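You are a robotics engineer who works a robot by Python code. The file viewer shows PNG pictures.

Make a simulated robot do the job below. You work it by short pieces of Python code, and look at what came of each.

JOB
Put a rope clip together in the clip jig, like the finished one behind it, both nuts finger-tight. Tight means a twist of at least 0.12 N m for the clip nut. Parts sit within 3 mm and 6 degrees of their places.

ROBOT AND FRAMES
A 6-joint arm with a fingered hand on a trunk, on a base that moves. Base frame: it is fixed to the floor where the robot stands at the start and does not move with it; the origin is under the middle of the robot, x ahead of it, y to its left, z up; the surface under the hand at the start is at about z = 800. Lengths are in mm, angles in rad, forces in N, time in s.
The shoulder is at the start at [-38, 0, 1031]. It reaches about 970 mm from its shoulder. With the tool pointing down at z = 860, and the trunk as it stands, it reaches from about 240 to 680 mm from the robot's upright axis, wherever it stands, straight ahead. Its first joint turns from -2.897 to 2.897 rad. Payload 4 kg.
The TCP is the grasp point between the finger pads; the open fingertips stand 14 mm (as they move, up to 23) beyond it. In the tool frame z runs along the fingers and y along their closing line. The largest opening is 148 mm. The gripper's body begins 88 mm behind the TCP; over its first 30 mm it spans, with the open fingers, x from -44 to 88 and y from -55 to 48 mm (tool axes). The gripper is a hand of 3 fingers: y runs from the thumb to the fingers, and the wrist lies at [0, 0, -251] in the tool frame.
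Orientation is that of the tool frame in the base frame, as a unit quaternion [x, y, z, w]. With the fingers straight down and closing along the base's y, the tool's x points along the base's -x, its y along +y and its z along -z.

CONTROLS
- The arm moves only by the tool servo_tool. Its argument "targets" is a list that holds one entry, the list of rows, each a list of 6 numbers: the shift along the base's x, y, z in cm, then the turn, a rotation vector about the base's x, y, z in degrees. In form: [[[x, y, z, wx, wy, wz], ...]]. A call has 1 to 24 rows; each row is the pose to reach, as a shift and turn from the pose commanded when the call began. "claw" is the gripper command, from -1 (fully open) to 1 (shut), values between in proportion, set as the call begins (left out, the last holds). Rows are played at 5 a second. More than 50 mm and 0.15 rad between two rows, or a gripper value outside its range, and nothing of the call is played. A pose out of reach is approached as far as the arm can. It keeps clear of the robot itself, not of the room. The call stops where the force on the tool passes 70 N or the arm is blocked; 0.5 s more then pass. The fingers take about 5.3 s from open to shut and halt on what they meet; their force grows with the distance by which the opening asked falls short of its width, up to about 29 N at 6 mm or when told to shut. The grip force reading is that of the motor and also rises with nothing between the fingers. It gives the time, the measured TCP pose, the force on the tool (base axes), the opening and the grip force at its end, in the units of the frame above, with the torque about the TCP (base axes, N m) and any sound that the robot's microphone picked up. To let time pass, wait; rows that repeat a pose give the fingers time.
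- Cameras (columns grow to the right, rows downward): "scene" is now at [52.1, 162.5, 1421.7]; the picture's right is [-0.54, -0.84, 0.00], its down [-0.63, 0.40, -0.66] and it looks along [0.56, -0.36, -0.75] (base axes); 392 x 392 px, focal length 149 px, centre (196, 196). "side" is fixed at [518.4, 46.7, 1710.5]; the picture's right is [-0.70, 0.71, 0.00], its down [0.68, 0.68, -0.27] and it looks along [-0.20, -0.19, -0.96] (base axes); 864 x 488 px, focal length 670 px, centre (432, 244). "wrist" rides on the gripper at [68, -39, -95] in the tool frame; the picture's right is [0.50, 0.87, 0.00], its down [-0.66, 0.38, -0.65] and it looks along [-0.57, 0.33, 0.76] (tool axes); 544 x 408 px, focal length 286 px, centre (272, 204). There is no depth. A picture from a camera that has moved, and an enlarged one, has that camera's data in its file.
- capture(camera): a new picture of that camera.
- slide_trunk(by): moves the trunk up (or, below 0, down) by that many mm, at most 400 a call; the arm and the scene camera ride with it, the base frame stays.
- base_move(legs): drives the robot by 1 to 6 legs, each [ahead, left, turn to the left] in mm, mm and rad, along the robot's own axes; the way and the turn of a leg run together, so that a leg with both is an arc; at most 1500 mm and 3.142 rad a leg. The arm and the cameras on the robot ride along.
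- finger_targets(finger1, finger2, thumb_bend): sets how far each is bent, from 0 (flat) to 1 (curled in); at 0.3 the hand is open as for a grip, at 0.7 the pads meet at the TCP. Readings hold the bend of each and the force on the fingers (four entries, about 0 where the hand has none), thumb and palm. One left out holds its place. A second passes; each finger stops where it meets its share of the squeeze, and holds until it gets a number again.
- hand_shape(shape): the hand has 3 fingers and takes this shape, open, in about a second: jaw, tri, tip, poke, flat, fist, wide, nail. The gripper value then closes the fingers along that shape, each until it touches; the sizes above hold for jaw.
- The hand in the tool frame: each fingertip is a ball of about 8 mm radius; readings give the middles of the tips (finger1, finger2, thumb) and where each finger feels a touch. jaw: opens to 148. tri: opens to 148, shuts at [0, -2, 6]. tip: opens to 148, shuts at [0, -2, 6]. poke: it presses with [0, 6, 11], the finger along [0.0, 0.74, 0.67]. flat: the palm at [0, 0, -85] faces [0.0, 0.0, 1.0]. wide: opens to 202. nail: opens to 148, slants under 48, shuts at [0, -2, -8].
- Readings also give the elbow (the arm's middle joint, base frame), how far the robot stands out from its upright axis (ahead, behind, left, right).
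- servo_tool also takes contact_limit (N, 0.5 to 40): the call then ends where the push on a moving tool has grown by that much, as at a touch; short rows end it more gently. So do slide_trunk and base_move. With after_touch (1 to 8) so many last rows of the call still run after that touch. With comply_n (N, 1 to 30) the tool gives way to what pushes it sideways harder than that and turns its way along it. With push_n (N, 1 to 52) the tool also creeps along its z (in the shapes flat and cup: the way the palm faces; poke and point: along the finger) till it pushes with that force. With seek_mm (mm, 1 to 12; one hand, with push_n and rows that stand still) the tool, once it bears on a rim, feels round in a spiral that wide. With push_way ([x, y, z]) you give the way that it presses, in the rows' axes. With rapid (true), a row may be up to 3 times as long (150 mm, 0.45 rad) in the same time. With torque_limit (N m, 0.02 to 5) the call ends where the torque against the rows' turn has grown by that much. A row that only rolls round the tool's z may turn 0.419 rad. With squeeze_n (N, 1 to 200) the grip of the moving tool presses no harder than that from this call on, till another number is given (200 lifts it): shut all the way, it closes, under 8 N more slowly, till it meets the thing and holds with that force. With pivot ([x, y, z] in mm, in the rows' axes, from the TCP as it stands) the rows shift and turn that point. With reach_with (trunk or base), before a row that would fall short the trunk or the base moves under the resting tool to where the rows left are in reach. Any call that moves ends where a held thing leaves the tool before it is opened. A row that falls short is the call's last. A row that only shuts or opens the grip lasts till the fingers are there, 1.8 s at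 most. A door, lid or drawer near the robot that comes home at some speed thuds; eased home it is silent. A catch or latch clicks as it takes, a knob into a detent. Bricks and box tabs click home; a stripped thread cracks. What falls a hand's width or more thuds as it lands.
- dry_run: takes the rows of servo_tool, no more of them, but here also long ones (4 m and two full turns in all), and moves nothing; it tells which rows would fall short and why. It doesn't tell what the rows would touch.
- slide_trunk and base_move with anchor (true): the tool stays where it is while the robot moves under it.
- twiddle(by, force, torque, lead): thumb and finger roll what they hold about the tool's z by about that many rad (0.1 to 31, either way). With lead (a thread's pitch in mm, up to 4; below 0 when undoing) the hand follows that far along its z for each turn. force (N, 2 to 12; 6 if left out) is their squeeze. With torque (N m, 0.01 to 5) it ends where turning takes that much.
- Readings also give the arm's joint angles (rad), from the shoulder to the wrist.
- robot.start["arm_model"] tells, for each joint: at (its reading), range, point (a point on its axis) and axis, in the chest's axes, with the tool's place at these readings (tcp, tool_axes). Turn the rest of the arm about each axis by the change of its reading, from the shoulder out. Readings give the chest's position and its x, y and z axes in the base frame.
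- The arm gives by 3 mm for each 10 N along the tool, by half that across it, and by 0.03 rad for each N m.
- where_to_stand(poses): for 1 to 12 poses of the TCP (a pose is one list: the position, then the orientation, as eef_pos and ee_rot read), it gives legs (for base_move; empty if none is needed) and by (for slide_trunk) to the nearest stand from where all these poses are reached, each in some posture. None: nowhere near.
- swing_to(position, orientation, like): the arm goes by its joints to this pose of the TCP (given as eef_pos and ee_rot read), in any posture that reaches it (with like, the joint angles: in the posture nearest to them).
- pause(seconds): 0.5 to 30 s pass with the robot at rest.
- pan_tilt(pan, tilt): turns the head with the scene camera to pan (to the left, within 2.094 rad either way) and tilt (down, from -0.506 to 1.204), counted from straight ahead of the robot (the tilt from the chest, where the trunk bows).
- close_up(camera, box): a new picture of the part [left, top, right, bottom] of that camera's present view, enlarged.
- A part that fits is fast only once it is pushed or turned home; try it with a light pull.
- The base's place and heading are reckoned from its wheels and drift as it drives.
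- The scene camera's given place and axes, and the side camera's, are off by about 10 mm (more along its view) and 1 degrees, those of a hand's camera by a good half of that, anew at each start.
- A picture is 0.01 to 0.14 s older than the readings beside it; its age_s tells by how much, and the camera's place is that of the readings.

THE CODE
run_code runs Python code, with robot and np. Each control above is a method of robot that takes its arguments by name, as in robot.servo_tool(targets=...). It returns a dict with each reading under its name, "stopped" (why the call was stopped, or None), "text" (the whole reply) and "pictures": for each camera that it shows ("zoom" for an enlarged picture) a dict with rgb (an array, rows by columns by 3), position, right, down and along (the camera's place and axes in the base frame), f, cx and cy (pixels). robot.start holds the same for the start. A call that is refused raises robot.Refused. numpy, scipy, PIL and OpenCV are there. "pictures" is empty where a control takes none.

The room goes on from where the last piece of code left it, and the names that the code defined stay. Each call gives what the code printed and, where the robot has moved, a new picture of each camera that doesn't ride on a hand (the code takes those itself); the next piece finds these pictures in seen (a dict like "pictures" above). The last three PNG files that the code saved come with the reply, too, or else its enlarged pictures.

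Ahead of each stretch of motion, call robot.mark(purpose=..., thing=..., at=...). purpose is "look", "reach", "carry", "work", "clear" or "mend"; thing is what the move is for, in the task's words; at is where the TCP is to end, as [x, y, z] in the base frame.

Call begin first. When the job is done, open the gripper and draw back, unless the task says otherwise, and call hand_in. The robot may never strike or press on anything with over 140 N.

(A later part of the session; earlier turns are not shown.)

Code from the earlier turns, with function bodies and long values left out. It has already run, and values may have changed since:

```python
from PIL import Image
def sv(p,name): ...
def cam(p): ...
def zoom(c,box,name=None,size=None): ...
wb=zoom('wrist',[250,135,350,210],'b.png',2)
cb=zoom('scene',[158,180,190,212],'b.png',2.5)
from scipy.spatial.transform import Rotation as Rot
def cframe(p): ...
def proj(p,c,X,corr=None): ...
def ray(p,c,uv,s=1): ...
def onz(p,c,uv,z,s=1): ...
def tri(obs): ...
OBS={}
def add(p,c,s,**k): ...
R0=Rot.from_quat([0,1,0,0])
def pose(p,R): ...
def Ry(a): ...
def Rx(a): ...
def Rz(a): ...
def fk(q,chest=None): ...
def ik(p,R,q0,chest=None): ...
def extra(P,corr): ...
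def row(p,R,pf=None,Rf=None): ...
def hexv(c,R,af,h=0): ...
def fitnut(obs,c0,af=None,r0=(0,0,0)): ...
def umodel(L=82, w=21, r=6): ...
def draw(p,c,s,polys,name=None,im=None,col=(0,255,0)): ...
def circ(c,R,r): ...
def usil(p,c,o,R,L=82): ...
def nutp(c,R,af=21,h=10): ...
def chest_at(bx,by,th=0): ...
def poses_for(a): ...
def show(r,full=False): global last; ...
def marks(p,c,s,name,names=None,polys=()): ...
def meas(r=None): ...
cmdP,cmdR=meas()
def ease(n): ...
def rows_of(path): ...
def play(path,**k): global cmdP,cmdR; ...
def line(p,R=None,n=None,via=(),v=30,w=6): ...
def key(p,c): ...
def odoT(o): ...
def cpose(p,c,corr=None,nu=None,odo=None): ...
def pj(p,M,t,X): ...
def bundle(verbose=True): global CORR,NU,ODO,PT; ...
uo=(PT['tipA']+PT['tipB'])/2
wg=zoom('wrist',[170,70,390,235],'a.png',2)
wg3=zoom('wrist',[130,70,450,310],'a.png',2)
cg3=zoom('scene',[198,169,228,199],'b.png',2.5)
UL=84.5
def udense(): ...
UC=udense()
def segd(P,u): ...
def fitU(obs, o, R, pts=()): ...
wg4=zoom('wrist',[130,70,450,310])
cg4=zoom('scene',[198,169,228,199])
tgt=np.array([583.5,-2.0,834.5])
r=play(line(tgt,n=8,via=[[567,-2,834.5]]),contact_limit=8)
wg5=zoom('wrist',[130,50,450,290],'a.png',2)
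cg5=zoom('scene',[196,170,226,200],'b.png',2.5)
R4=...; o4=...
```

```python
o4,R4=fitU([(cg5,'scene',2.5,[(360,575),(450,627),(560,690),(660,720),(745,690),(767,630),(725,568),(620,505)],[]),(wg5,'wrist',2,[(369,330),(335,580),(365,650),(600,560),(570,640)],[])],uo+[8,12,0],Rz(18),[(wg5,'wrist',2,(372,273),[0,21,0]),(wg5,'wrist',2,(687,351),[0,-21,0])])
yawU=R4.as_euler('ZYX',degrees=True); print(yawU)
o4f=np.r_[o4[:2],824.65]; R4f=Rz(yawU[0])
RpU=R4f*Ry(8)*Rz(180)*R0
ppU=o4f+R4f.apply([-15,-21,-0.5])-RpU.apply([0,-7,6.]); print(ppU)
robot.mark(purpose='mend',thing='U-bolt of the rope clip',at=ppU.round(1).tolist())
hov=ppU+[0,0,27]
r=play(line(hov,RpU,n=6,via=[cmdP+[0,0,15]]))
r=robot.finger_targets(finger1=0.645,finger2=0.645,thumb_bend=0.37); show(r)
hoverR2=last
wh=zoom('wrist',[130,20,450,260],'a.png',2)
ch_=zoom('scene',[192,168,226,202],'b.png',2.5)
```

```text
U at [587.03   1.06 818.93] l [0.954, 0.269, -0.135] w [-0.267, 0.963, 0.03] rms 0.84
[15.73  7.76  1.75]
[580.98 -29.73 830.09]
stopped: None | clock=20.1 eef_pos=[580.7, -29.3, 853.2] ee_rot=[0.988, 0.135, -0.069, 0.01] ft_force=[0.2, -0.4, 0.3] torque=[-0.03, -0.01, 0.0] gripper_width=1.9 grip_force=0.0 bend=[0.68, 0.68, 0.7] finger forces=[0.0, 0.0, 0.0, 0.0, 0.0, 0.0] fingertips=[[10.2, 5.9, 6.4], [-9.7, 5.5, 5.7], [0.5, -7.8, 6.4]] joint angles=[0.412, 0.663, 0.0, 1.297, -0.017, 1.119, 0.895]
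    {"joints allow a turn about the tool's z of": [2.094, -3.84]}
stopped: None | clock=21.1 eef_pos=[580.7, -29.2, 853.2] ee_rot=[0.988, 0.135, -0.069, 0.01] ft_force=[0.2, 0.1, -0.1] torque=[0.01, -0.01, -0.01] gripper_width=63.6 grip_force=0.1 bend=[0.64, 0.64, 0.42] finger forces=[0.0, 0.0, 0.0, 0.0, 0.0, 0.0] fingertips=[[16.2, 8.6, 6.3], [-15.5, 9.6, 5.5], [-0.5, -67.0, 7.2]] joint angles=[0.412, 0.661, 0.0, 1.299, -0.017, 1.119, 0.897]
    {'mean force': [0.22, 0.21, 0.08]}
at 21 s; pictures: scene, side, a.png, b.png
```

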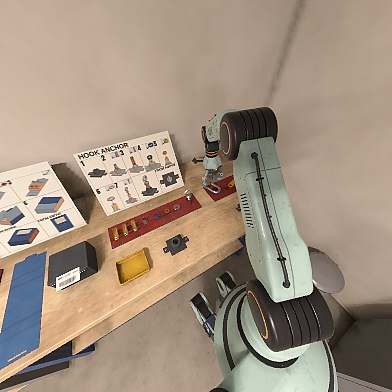

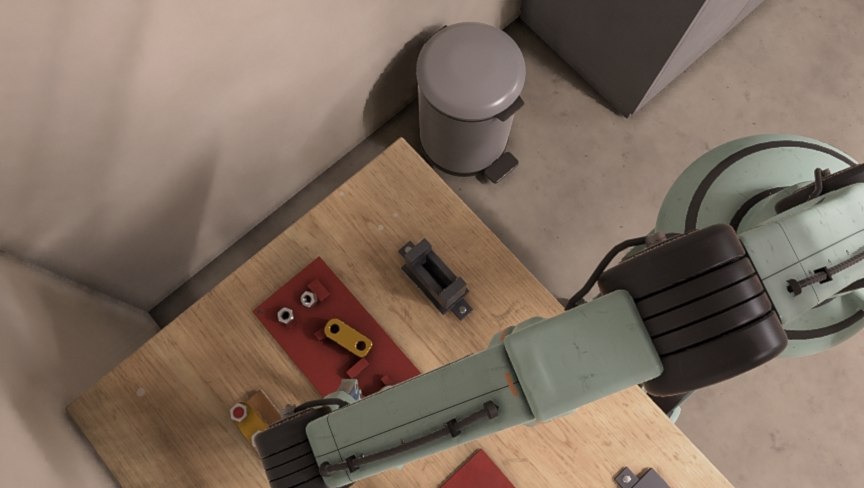

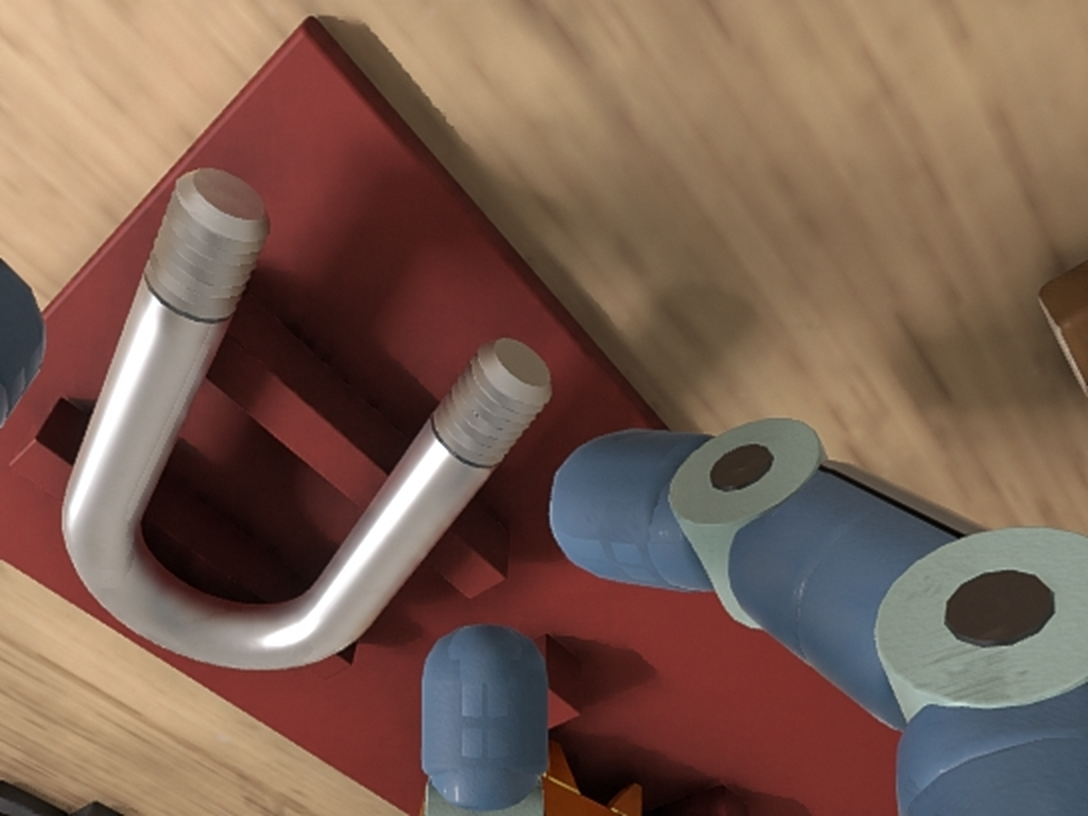

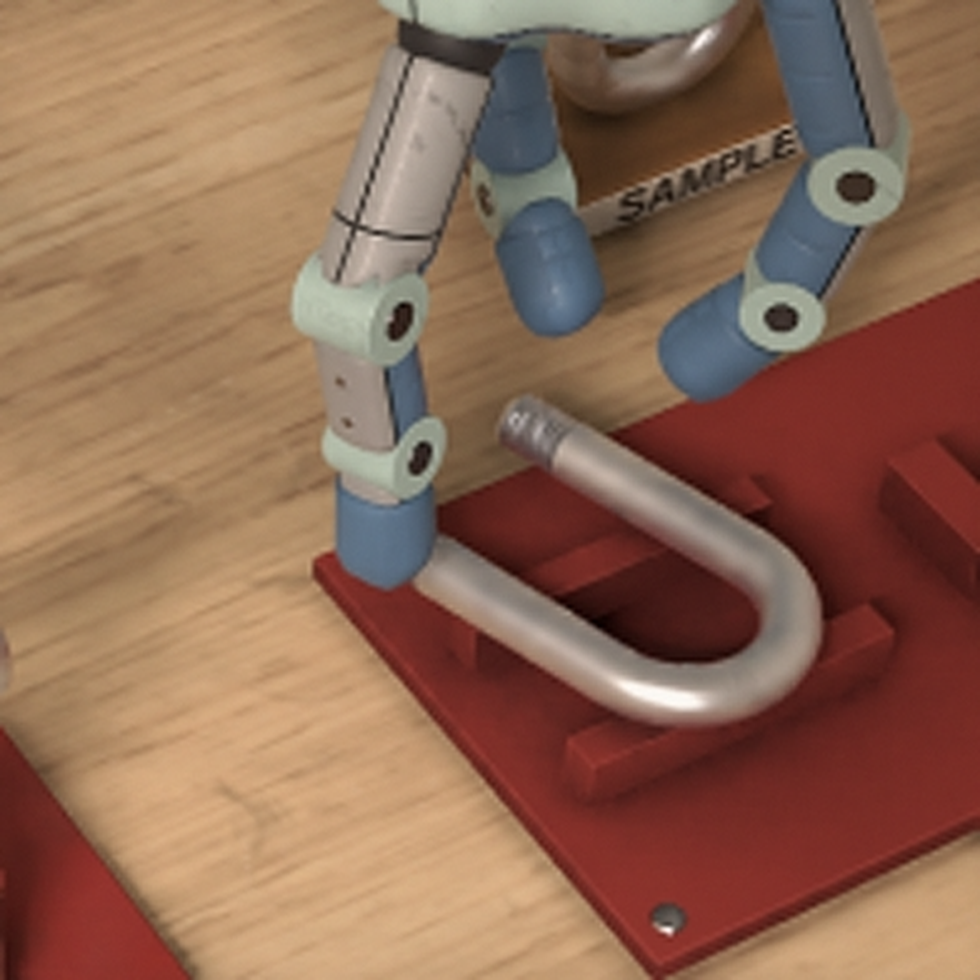

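```python
OBS['u11']=[o for o in OBS['u11'] if o[0] is not wb and o[0] is not cb]
OBS['u10']=[o for o in OBS['u10'] if o[0] is not wb]
add(wg,'wrist',2,tipB=(527,436),u11=(311,429),v11=(176,638),v01=(153,675),sD=(98,703))
add(wh,'wrist',2,mC=(303,24),v11=(35,438),v01=(10,465),u10=(506,579),u00=(471,598),q10=(580,715))
add(wg3,'wrist',2,u11=(405,160),u01=(384,198),js2=(350,653),t01=(315,645),h2=(783,636),t10=(683,764),js1=(645,774),q01=(721,538))
add(ch_,'scene',2.5,sD=(668,918),mC=(313,561),v11=(565,737),v01=(590,768),v00=(891,631),v10=(865,601),q11=(890,459),q10=(937,439))
for n in ('thA','thB'): OBS.pop(n)
PTo=dict(PT); bundle(False)
for n in ('mC','mD','u11','u00','a00','b11','h1','n1','tipB'): print(n,PT[n],PT[n]-PTo[n],tri(OBS[n])[1])
o5,R5=fitU([(ch_,'scene',2.5,[(450,580),(530,625),(610,672),(700,693),(770,668),(791,620),(760,558),(660,503),(570,451)],[]),(wh,'wrist',2,[],[(143,282),(105,385),(68,490),(229,322),(185,415),(148,497),(95,597),(170,651),(260,669),(345,645),(420,560),(492,469),(430,422),(365,512),(250,604),(175,578)])],o4f,R4f,[(wh,'wrist',2,(229,194),[0,21,0]),(wh,'wrist',2,(521,362),[0,-21,0])])
print(R5.as_euler('ZYX',degrees=True))
for n in ('u00','u10','u01','u11','v00','v10','v01','v11'): print(n,R5.inv().apply(PT[n]-o5))
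draw(ch_,'scene',2.5,usil(ch_,'scene',o5,R5,UL),'a.png'); marks(wh,'wrist',2,'b.png',polys=usil(wh,'wrist',o5,R5,UL))
r=robot.capture(camera='wrist'); print(r['text'])
```

```text
side [ -4.57  -5.07 -13.11] [-0.38  0.18 -0.15]
scene [ 4.19 10.96 -5.8 ] [-0.69  0.59  0.75]
wrist [ 0.47 -0.33 -0.45] [-0.22 -0.28 -0.09]
odo [-0.83  0.55] -0.3017461828499359
scene [  52.1  162.5 1421.7] [-0.11  0.14 -0.03] [ 0.03 -0.04  0.02]
scene [ 137.9  382.6 1421.6] [0.08 0.01 0.01] [-0.03  0.02 -0.06]
scene [ 137.9  382.6 1421.7] [-0.02  0.   -0.01] [-0.02  0.01 -0.  ]
scene [ 138.   382.6 1421.6] [ 0.06 -0.12  0.03] [-0.    0.03  0.05]
wrist [ 315. -185. 1210.] [ 0.01 -0.01  0.92] [ 0.15 -0.   -0.06]
wrist [ 399.5   33.9 1210. ] [-0.03 -0.14  0.23] [0.01 0.07 0.06]
wrist [647.   29.9 936.4] [ 0.01  0.26 -0.45] [-0.12 -0.05  0.  ]
wrist [655.8  24.6 936.8] [ 0.11 -0.11 -0.39] [-0.08  0.1  -0.02]
wrist [656.2  24.3 906.6] [-0.32 -0.04 -0.01] [ 0.02 -0.1  -0.  ]
wrist [661.7  35.3 963.7] [ 0.19  0.05 -0.02] [ 0.01 -0.03  0.  ]
mC [597.51  24.45 805.19] [ 0.13 -0.27 -1.1 ] [0.3, 0.26, 0.38, 0.2, 0.08, 0.11, 0.31]
mD [478.68  31.73 805.14] [-0.2  -0.18 -1.09] [0.25, 0.2, 0.1, 0.16, 0.2]
u11 [563.29  16.78 817.61] [-0.01 -0.12 -0.57] [0.32, 0.11, 0.2, 0.31, 0.12, 0.07]
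u00 [550.53 -51.97 817.71] [ 0.1  -0.55 -1.17] [0.17, 0.08, 0.26, 0.06]
a00 [ 349.57 -135.88  867.92] [-0.74 -0.7  -0.73] [0.04, 0.1, 0.29, 0.26]
b11 [390.37 -55.13 867.89] [-0.56 -0.4  -0.73] [0.15, 0.21, 0.11, 0.16, 0.28]
h1 [ 516.66 -139.67  833.75] [-0.09 -0.86 -1.01] [0.15, 0.18, 0.19, 0.22]
n1 [ 550.98 -202.09  823.8 ] [ 0.02 -1.16 -1.09] [0.06, 0.23, 0.03, 0.19]
tipB [579.25   2.06 823.54] [ 0.11 -0.39 -1.11] [0.11, 0.2, 0.2]
U at [588.17   0.07 823.06] l [0.969, 0.246, -0.012] w [-0.246, 0.969, 0.002] rms 0.34
[14.23  0.67  0.1 ]
u00 [-49.22 -41.2   -5.85]
u10 [-41.45 -43.95  -5.88]
u01 [-27.74  24.67  -5.69]
u11 [-19.94  22.3   -5.72]
v00 [-87.27 -28.86  -5.8 ]
v10 [-79.18 -31.65  -5.53]
v01 [-65.69  36.87  -6.11]
v11 [-57.82  34.4   -6.15]
mC (304, 23); q01 (435, 737); q11 (544, 688); q10 (580, 716); q00 (471, 759); u00 (471, 598); u10 (507, 579); u01 (147, 328); u11 (180, 293); v00 (323, 682); v10 (352, 667); v01 (9, 465); v11 (34, 439); tipB (328, 317); tipA (529, 511); 
taken
at 21 s; pictures: a.png, b.png
```

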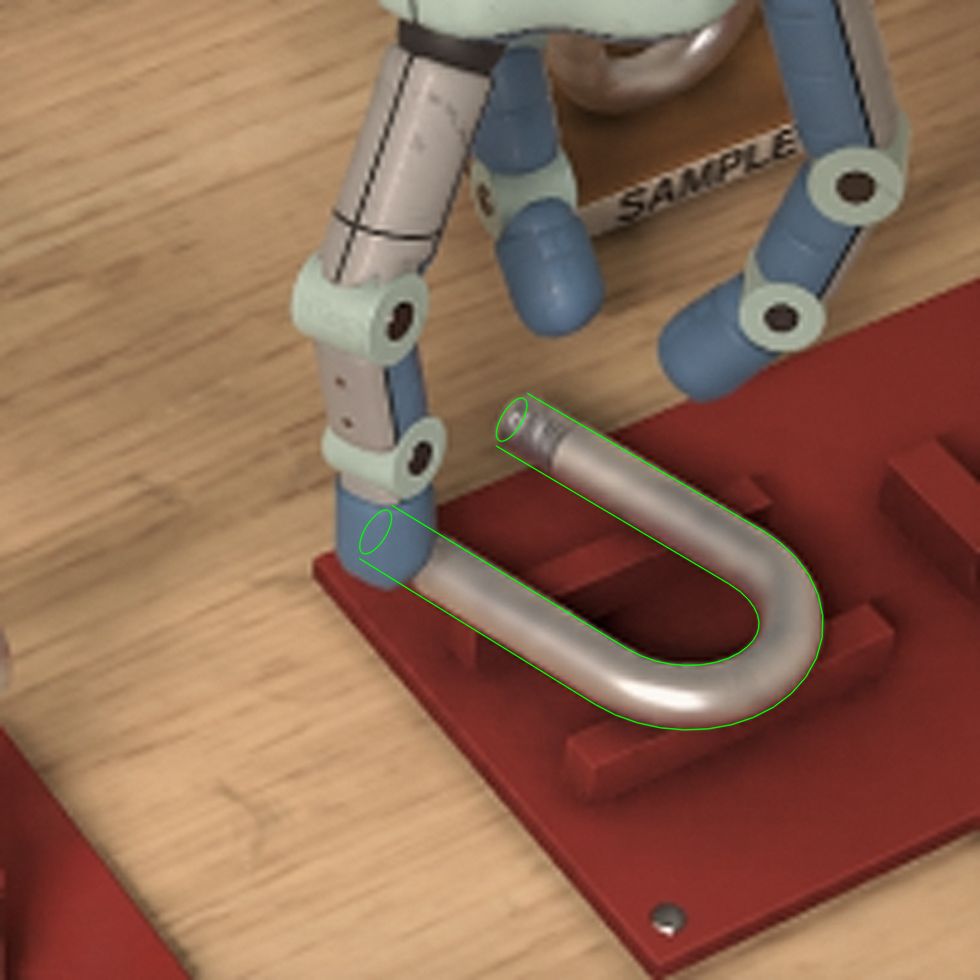

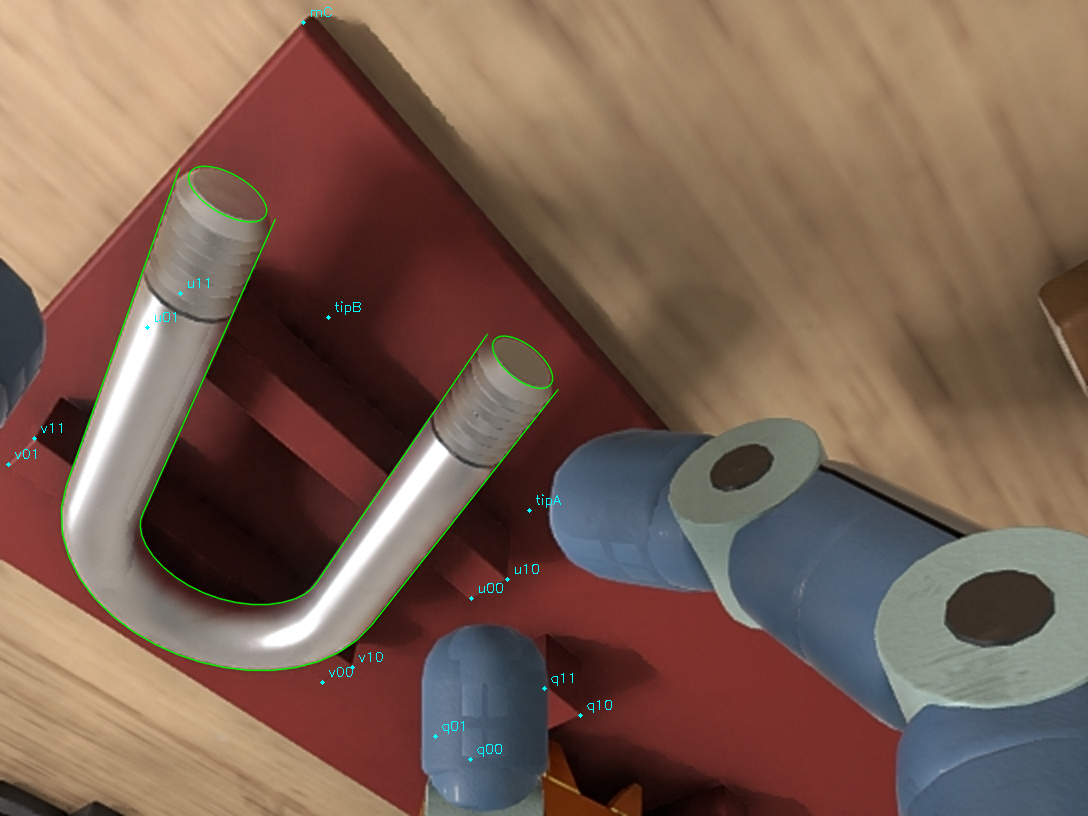

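```python
uo=np.r_[o5[:2],823.4]; uR=Rz(14.2)
RpU=uR*Ry(8)*Rz(180)*R0
ppU=uo+uR.apply([-15.5,-21,-0.8])-RpU.apply([0,-7,6.]); print(ppU)
robot.mark(purpose='reach',thing='U-bolt of the rope clip',at=ppU.round(1).tolist())
cmdP=cmdP  # as commanded
print(cmdP,meas()[0])
```

```text
[580.82 -30.67 828.54]
[580.98 -29.73 857.09] [580.7 -29.2 853.2]
at 21 s; pictures: none, as the robot has not moved
```

```python
def sync():
    global cmdP,cmdR
    cmdP,cmdR=meas()
sync()
r=play(line(ppU,RpU,n=5,via=[ppU+[0,0,15]]),contact_limit=4)
P,R=meas(); tp=P+R.apply(last['fingertips']); print(uR.inv().apply(tp-uo))
wi=zoom('wrist',[90,40,410,280]); draw(wi,'wrist',2,usil(wi,'wrist',uo,uR,UL),'a.png')
ci=zoom('scene',[192,170,226,204],'b.png',2.5)
```

```text
stopped: None | clock=22.6 eef_pos=[581.0, -30.9, 829.0] ee_rot=[0.989, 0.125, -0.072, 0.009] ft_force=[-0.4, 0.4, 0.3] torque=[0.0, 0.02, -0.02] gripper_width=65.6 grip_force=0.2 bend=[0.64, 0.64, 0.4] finger forces=[0.0, 0.0, 0.0, 0.0, 0.1, 0.0] fingertips=[[16.2, 8.6, 6.3], [-15.5, 9.6, 5.5], [-0.1, -69.4, 6.0]] joint angles=[0.412, 0.703, 0.0, 1.302, -0.016, 1.079, 0.915]
    {"joints allow a turn about the tool's z of": [2.094, -3.84]}
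[[  0.6  -36.81  -2.98]
 [-30.65 -37.92   2.4 ]
 [-15.76  41.13  -0.31]]
at 23 s; pictures: scene, side, a.png, b.png
```

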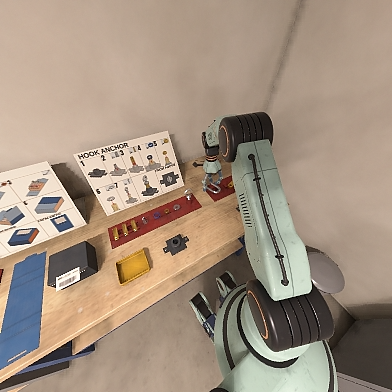

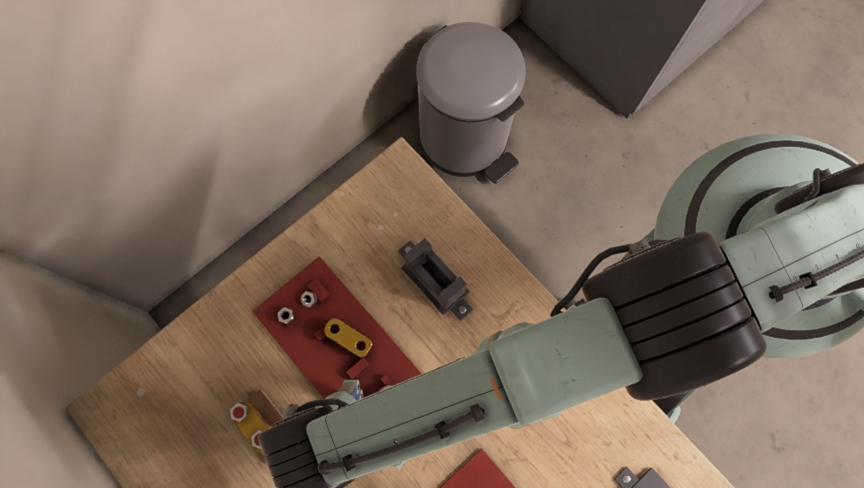

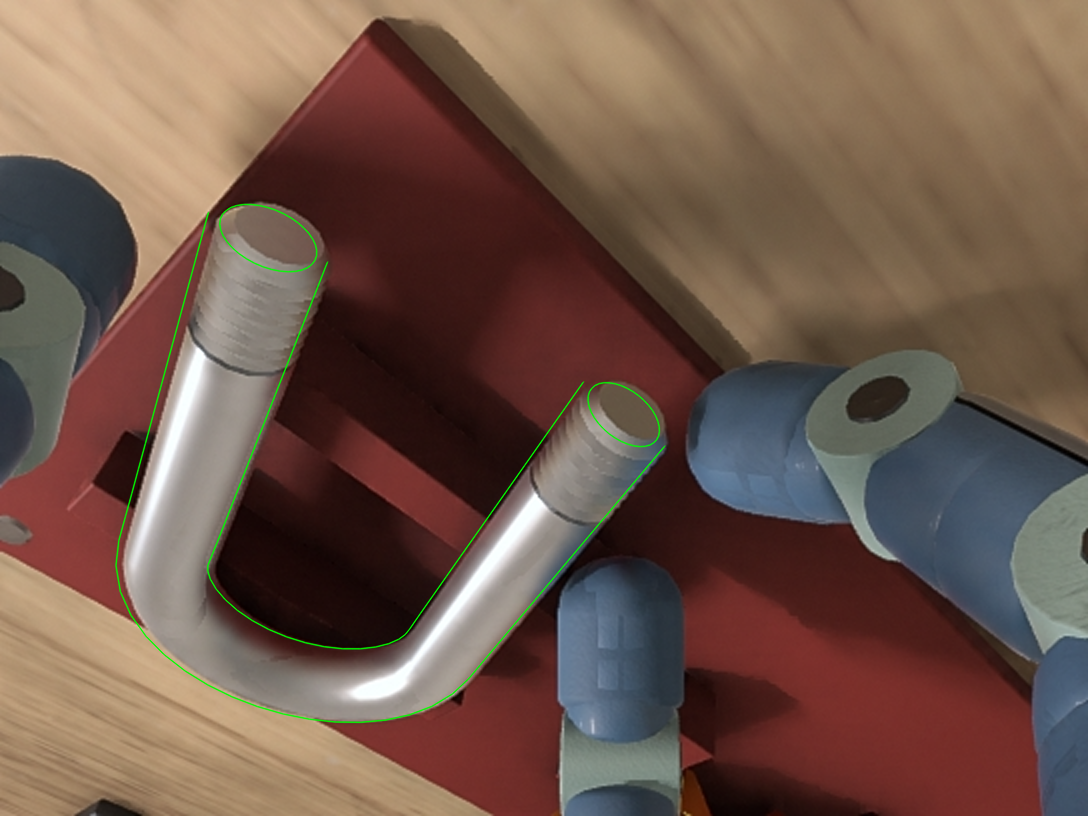

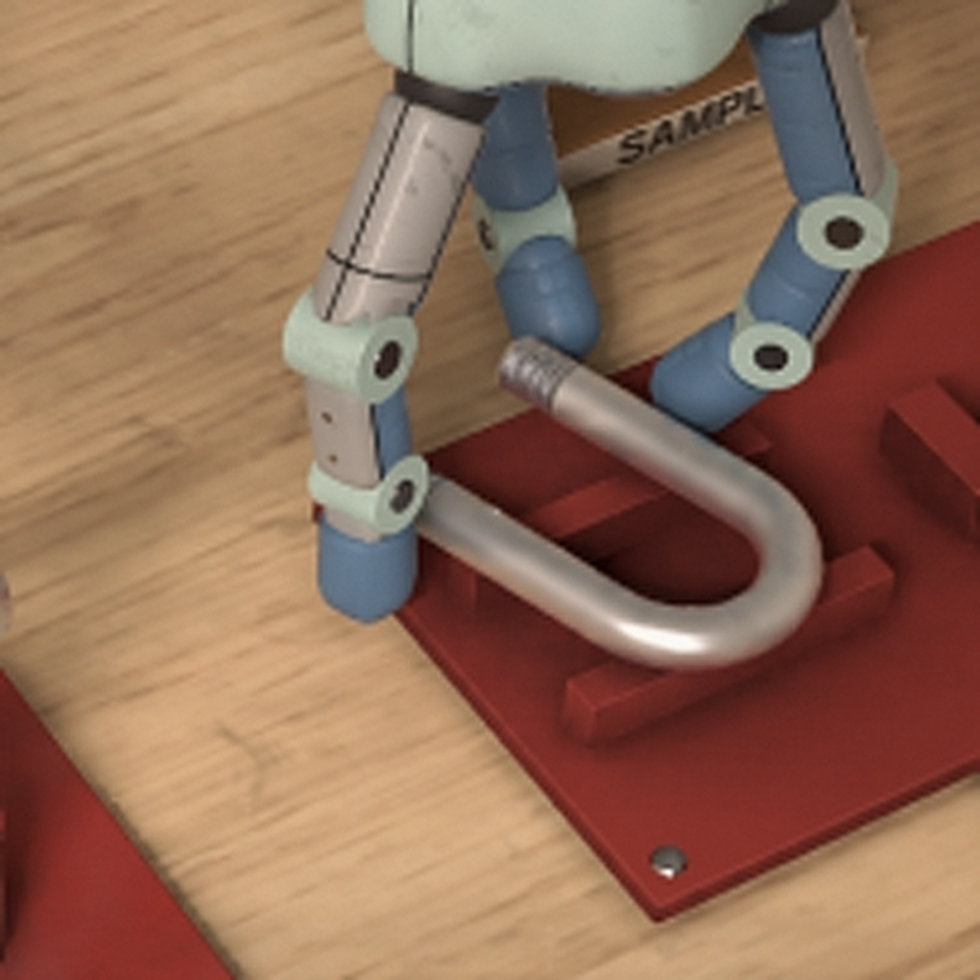

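```python
r=play([(cmdP+uR.apply([-0.8,1.5,-1.0]),cmdR)])
r=robot.finger_targets(finger1=0.695,finger2=0.695,thumb_bend=0.475); show(r)
P,R=meas(); tp=P+R.apply(last['fingertips']); print(uR.inv().apply(tp-uo))
wi=zoom('wrist',[90,40,410,280]); draw(wi,'wrist',2,usil(wi,'wrist',uo,uR,UL),'a.png')
ci=zoom('scene',[192,170,226,204],'b.png',2.5)
```

```text
stopped: None | clock=23.1 eef_pos=[580.3, -30.6, 827.7] ee_rot=[0.989, 0.126, -0.071, 0.01] ft_force=[0.8, 0.1, 1.2] torque=[-0.02, -0.03, -0.01] gripper_width=65.6 grip_force=0.9 bend=[0.64, 0.64, 0.4] finger forces=[0.0, 0.5, 0.0, 0.0, 0.0, 0.0] fingertips=[[16.2, 8.6, 6.3], [-15.5, 9.6, 5.5], [-0.1, -69.4, 6.0]] joint angles=[0.412, 0.698, 0.0, 1.312, -0.016, 1.07, 0.915]
    {'touch': [None, [-21.6, 7.2, 12.9], None], "joints allow a turn about the tool's z of": [2.094, -3.84]}
stopped: None | clock=24.3 eef_pos=[580.3, -30.5, 827.5] ee_rot=[0.99, 0.125, -0.071, 0.01] ft_force=[1.2, -0.3, 0.1] torque=[0.03, 0.06, 0.01] gripper_width=46.3 grip_force=23.0 bend=[0.68, 0.67, 0.46] finger forces=[12.2, 10.7, 0.1, 0.1, 24.2, 0.0] fingertips=[[9.0, 7.9, 6.9], [-10.4, 9.2, 7.7], [0.3, -52.5, 5.6]] joint angles=[0.412, 0.698, 0.0, 1.312, -0.016, 1.07, 0.915]
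    {'mean force': [0.24, 0.4, -0.06], 'touch': [[9.7, 3.4, 3.1], [-9.3, 4.2, 6.0], [0.6, -48.9, 1.4]]}
[[ -7.18 -35.6   -4.  ]
 [-26.49 -36.96  -2.02]
 [-15.82  24.78  -1.59]]
at 24 s; pictures: scene, side, a.png, b.png
```

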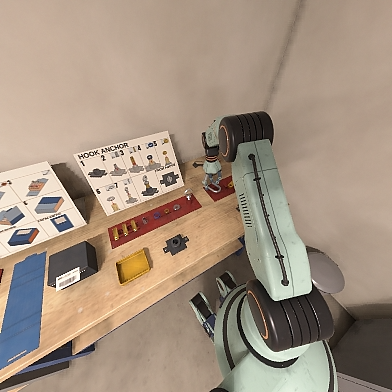

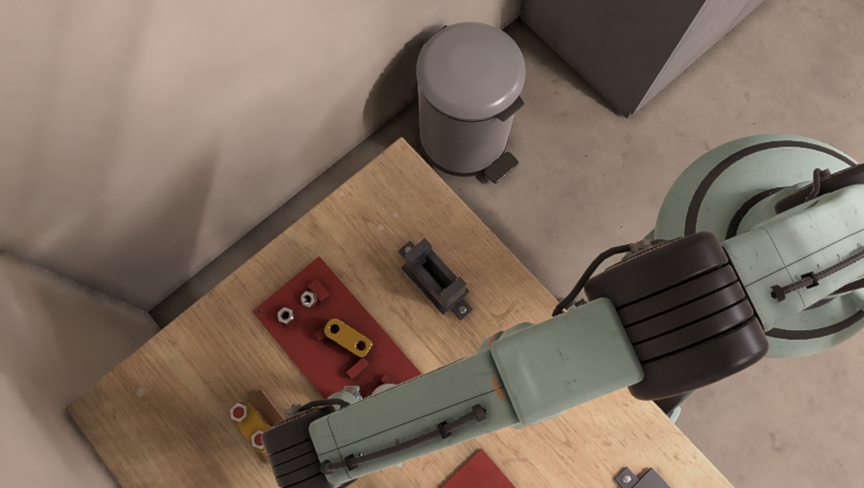

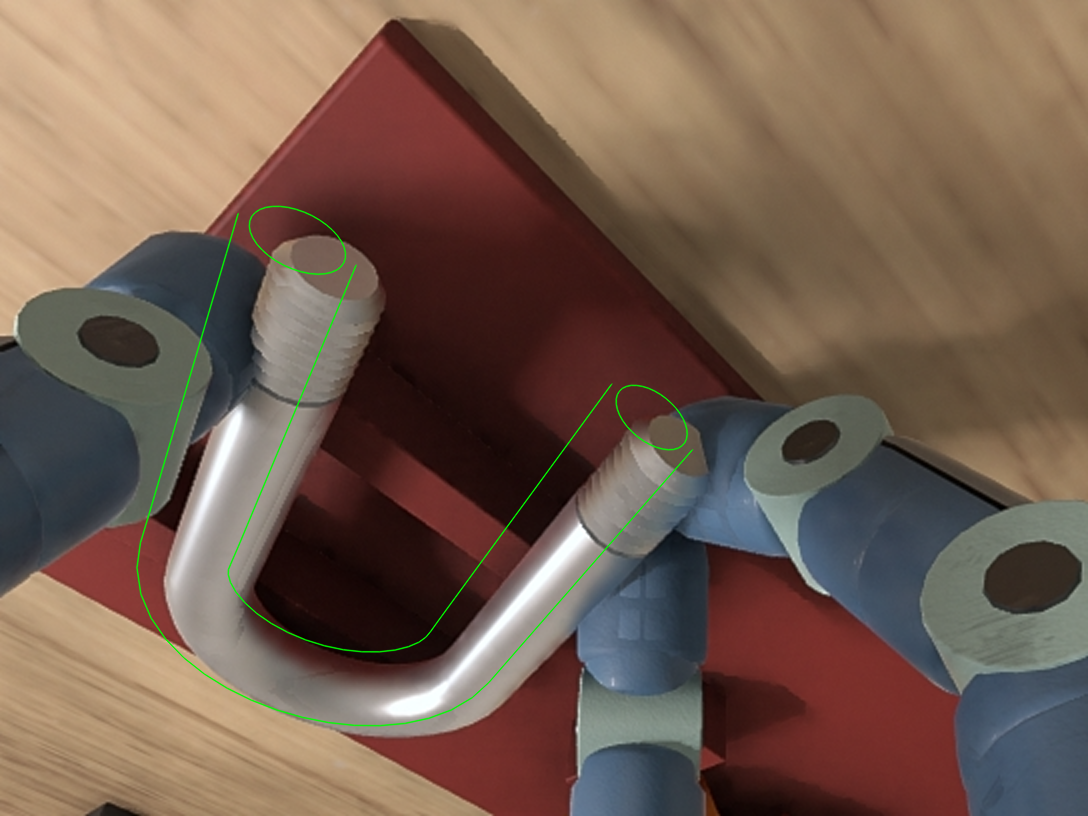

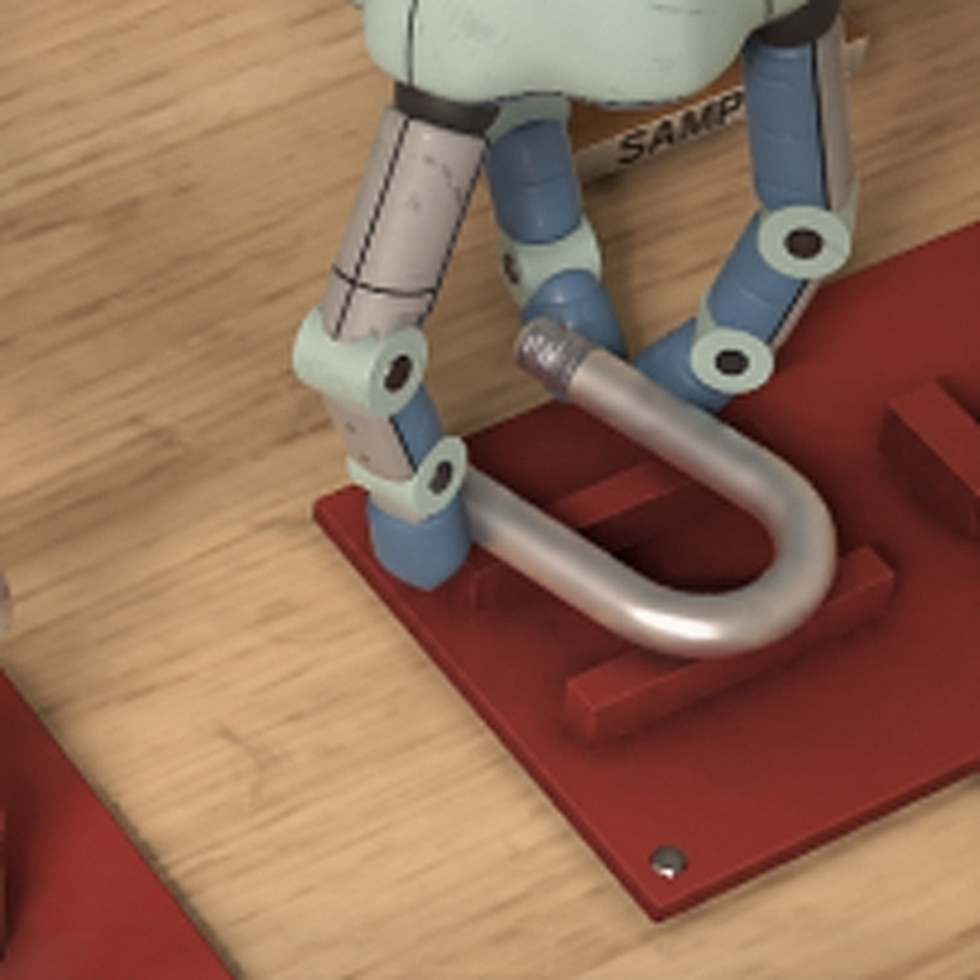

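```python
o6,R6=fitU([(ci,'scene',2.5,[(490,522),(560,562),(630,603),(710,622),(785,598),(805,550),(775,488),(680,428),(590,373)],[]),(wi,'wrist',2,[],[(205,440),(175,545),(335,405),(292,495),(255,578),(198,668),(290,720),(390,738),(480,720),(560,643),(640,558),(577,503),(505,590),(390,665),(290,640)])],uo,uR,[(wi,'wrist',2,(333,265),[0,21,0]),(wi,'wrist',2,(682,447),[0,-21,0])])
print(R6.as_euler('ZYX',degrees=True))
P,R=meas(); UinT=(R.inv().apply(o6-P),R.inv()*R6); print(UinT[0],UinT[1].as_matrix())
jA=(PT['a01']+PT['a11'])/2; jB=(PT['b00']+PT['b10'])/2
JC=np.mean([PT[n] for n in('a00','a10','b01','b11')],axis=0); jd=(PT['b01']+PT['b11']-PT['a00']-PT['a10']); jyaw=np.degrees(np.arctan2(-jd[0],jd[1])); print(JC,(jA+jB)/2,np.linalg.norm(jB-jA),jyaw)
RJ=Rz(jyaw); RUj=RJ*Ry(-90)
def tool_for(o,Ro,rel): Rt=Ro*rel[1].inv(); return np.array(o)-Rt.apply(rel[0]),Rt
pq,Rq=tool_for(JC+[0,0,UL+12],RUj,UinT); print(pq,Rq.apply([0,0,1]))
path=line(pq,Rq,n=18,via=[cmdP+[0,0,110],[470,-80,985]])
# turn only once off the rests
rv=(Rq*cmdR.inv()).as_rotvec(); e=ease(18); e=np.clip((e-0.08)/0.92,0,1)
path=[(p,Rot.from_rotvec(rv*k)*cmdR) for (p,_),k in zip(path,e)]
for p,R in path:
    C=p+R.apply(UinT[0]+UinT[1].apply(UC)); print(p,C[np.argmin(C[:,2])])
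print(max((b[1]*a[1].inv()).magnitude() for a,b in zip(path,path[1:])))
print(robot.dry_run(targets=[rows_of(path+[(pq-[0,0,30],Rq),(pq-[0,0,60],Rq),(pq-[0,0,20],Rq),(pq+[0,0,20],Rq)])])['text'])
```

```text
U at [589.64  -3.73 826.01] l [0.971, 0.24, 0.013] w [-0.24, 0.971, -0.014] rms 0.48
[13.91 -0.77 -0.82]
[ 15.75 -23.61  -0.82] [[ 0.99  0.01 -0.16]
 [ 0.01 -1.   -0.01]
 [-0.16  0.01 -0.99]]
[370.01 -95.58 867.92] [369.94 -95.49 867.94] 56.919580501993984 -3.7626269924029345
[ 367.1  -119.2   948.94] [ 0.99 -0.05 -0.16]
[579.49 -29.5  835.26] [514.25  -7.08 832.44]
[578.57 -29.92 846.2 ] [513.33  -7.5  843.38]
[576.25 -30.98 859.81] [509.26 -15.11 854.08]
[571.77 -33.03 875.34] [505.62 -19.84 863.73]
[564.47 -36.34 891.83] [500.03 -22.02 873.73]
[553.95 -41.07 908.13] [492.13 -25.49 883.22]
[540.28 -47.16 923.13] [482.06 -30.23 891.37]
[523.92 -54.38 935.97] [470.29 -36.04 897.6 ]
[505.61 -62.38 946.15] [457.46 -42.62 901.7 ]
[486.16 -70.76 953.53] [444.23 -49.62 903.74]
[466.35 -79.17 958.22] [431.13 -60.41 903.95]
[446.9  -87.32 960.49] [418.58 -67.39 902.7 ]
[428.43 -94.93 960.71] [406.96 -73.98 900.39]
[ 411.47 -101.81  959.37] [396.52 -80.01 897.41]
[ 396.49 -107.78  956.97] [387.45 -85.3  894.12]
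[ 383.88 -112.73  954.07] [379.92 -89.73 890.88]
[ 373.98 -116.57  951.23] [374.06 -93.19 888.05]
[ 367.1  -119.2   948.94] [370.01 -95.58 885.92]
0.12564900428775383
every row is in reach
fingertips at the last pose, as now bent (base frame): [[375.0, -127.0, 977.0], [373.0, -128.0, 960.0], [376.0, -66.0, 968.0]]
at 24 s; pictures: scene, side
```

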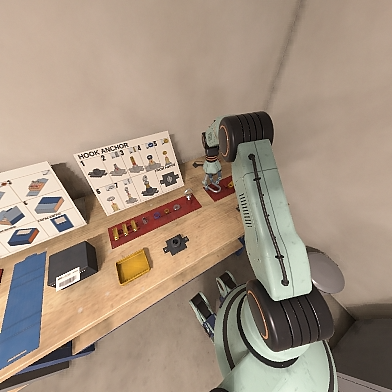

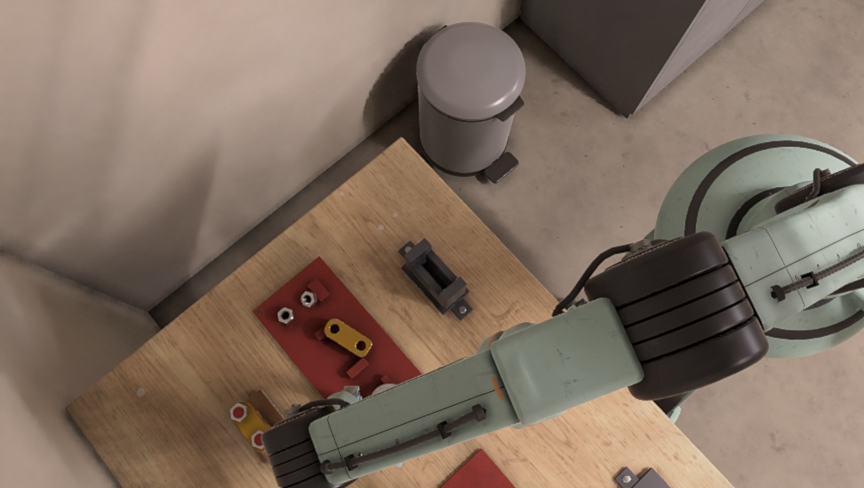

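```python
robot.mark(purpose='carry',thing='U-bolt of the rope clip',at=(pq-[0,0,50]).round(1).tolist())
r=play(path[:3])
P,R=meas(); o7,R7=P+R.apply(UinT[0]),R*UinT[1]
wj=zoom('wrist',[90,40,410,280]); draw(wj,'wrist',2,usil(wj,'wrist',o7,R7,UL),'a.png')
cj=zoom('scene',[192,168,226,202]); _=draw(cj,'scene',2.5,usil(cj,'scene',o7,R7,UL),'b.png')
```

```text
stopped: stopped in row 3: the held thing left the tool; the commanded pose is now the measured one | clock=25.5 eef_pos=[576.7, -31.1, 860.7] ee_rot=[0.991, 0.122, -0.049, 0.008] ft_force=[0.1, 0.5, -0.8] torque=[0.01, 0.02, -0.01] gripper_width=41.1 grip_force=0.1 bend=[0.69, 0.67, 0.47] finger forces=[0.1, 0.0, 0.0, 0.0, 0.0, 0.0] fingertips=[[9.0, 5.7, 6.0], [-7.8, 9.8, 6.4], [-0.7, -51.2, 6.0]] joint angles=[0.429, 0.625, 0.0, 1.351, 0.012, 1.072, 0.892]
    {"joints allow a turn about the tool's z of": [2.094, -3.84], 'stopped in row 3': 'the held thing left the tool; the commanded pose is now the measured one'}
at 26 s; pictures: scene, side, a.png, b.png
```

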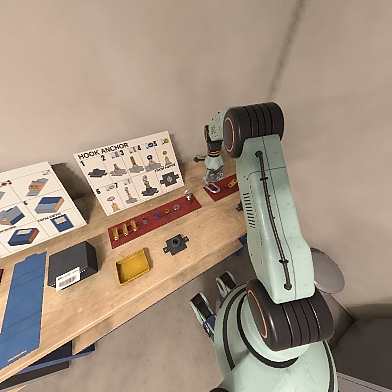

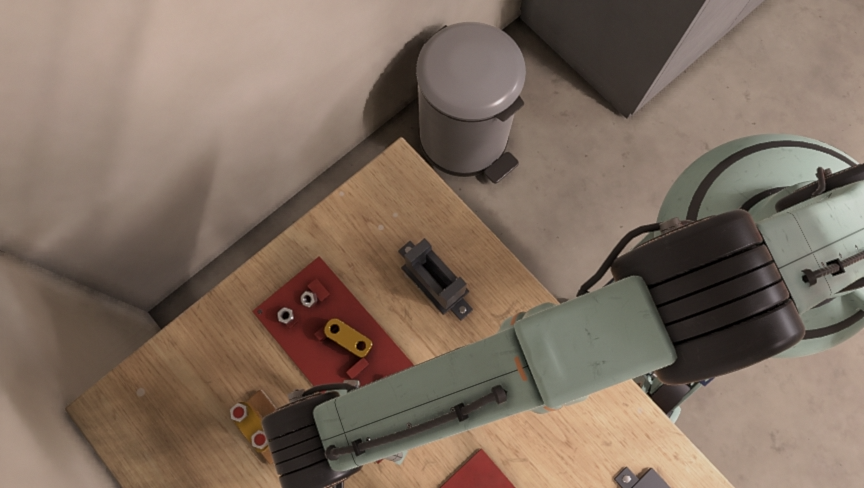

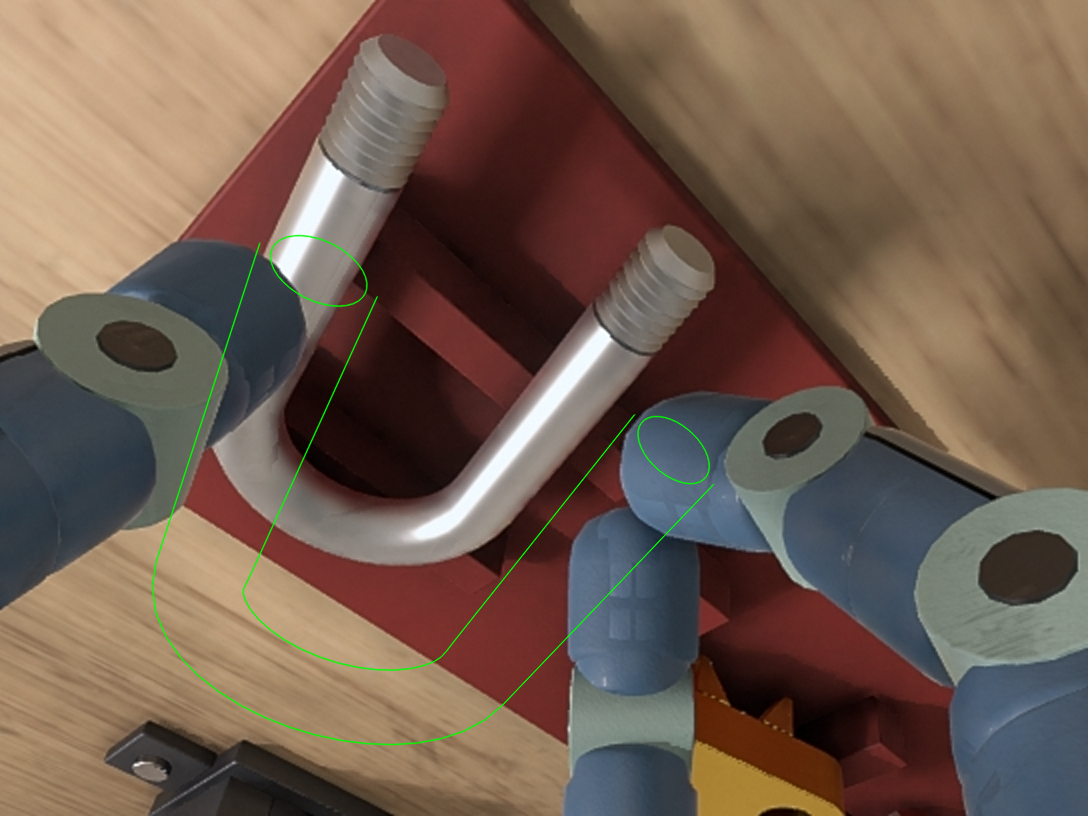

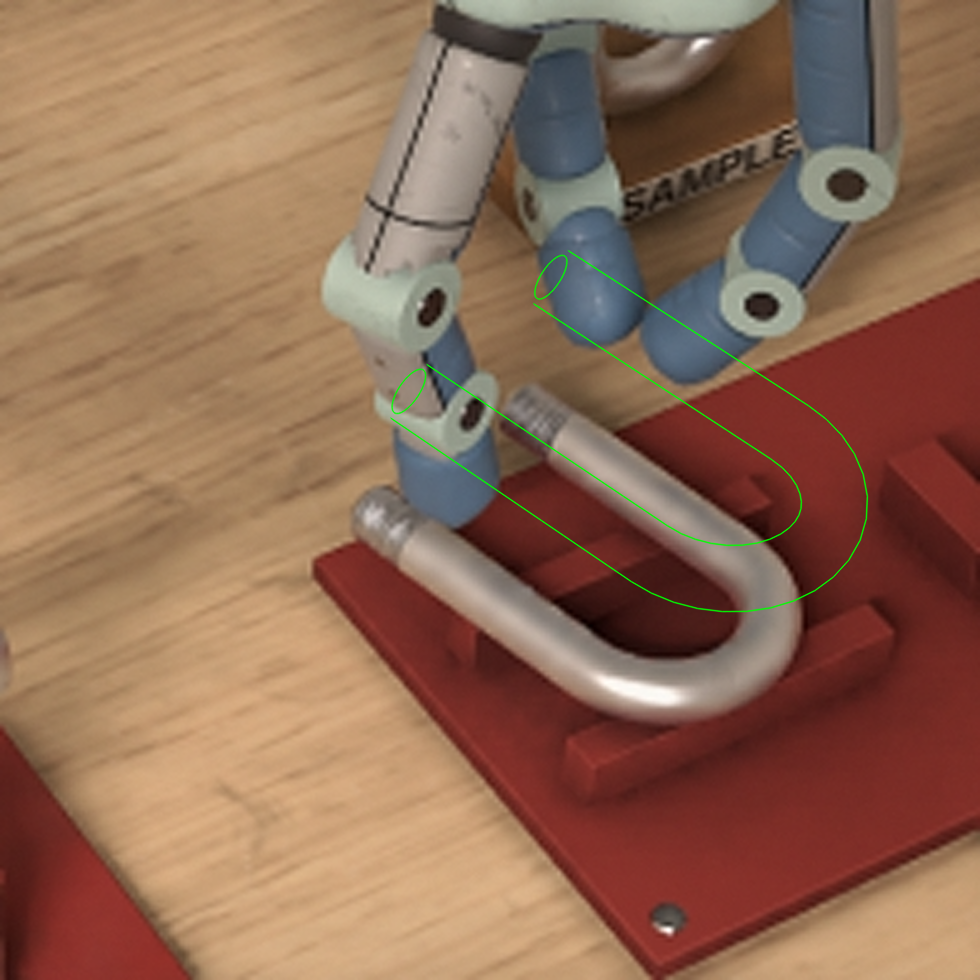

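```python
robot.mark(purpose='mend',thing='U-bolt of the rope clip',at=[580,-29,829])
r=robot.finger_targets(finger1=0.685,finger2=0.685,thumb_bend=0.37); show(r)
wk=zoom('wrist',[130,20,450,260],'a.png',2)
ck=zoom('scene',[192,168,226,202],'b.png',2.5)
```

```text
stopped: None | clock=26.5 eef_pos=[576.8, -31.3, 860.2] ee_rot=[0.991, 0.122, -0.05, 0.008] ft_force=[-0.8, -0.4, 0.2] torque=[-0.02, -0.02, -0.04] gripper_width=61.1 grip_force=0.0 bend=[0.68, 0.68, 0.39] finger forces=[0.0, 0.1, 0.0, 0.0, 0.1, 0.1] fingertips=[[9.9, 6.4, 5.9], [-9.7, 5.5, 5.8], [0.4, -68.9, 6.7]] joint angles=[0.429, 0.625, 0.0, 1.349, 0.012, 1.072, 0.892]
    {'mean force': [-0.05, 0.16, -0.02]}
at 27 s; pictures: scene, side, a.png, b.png
```

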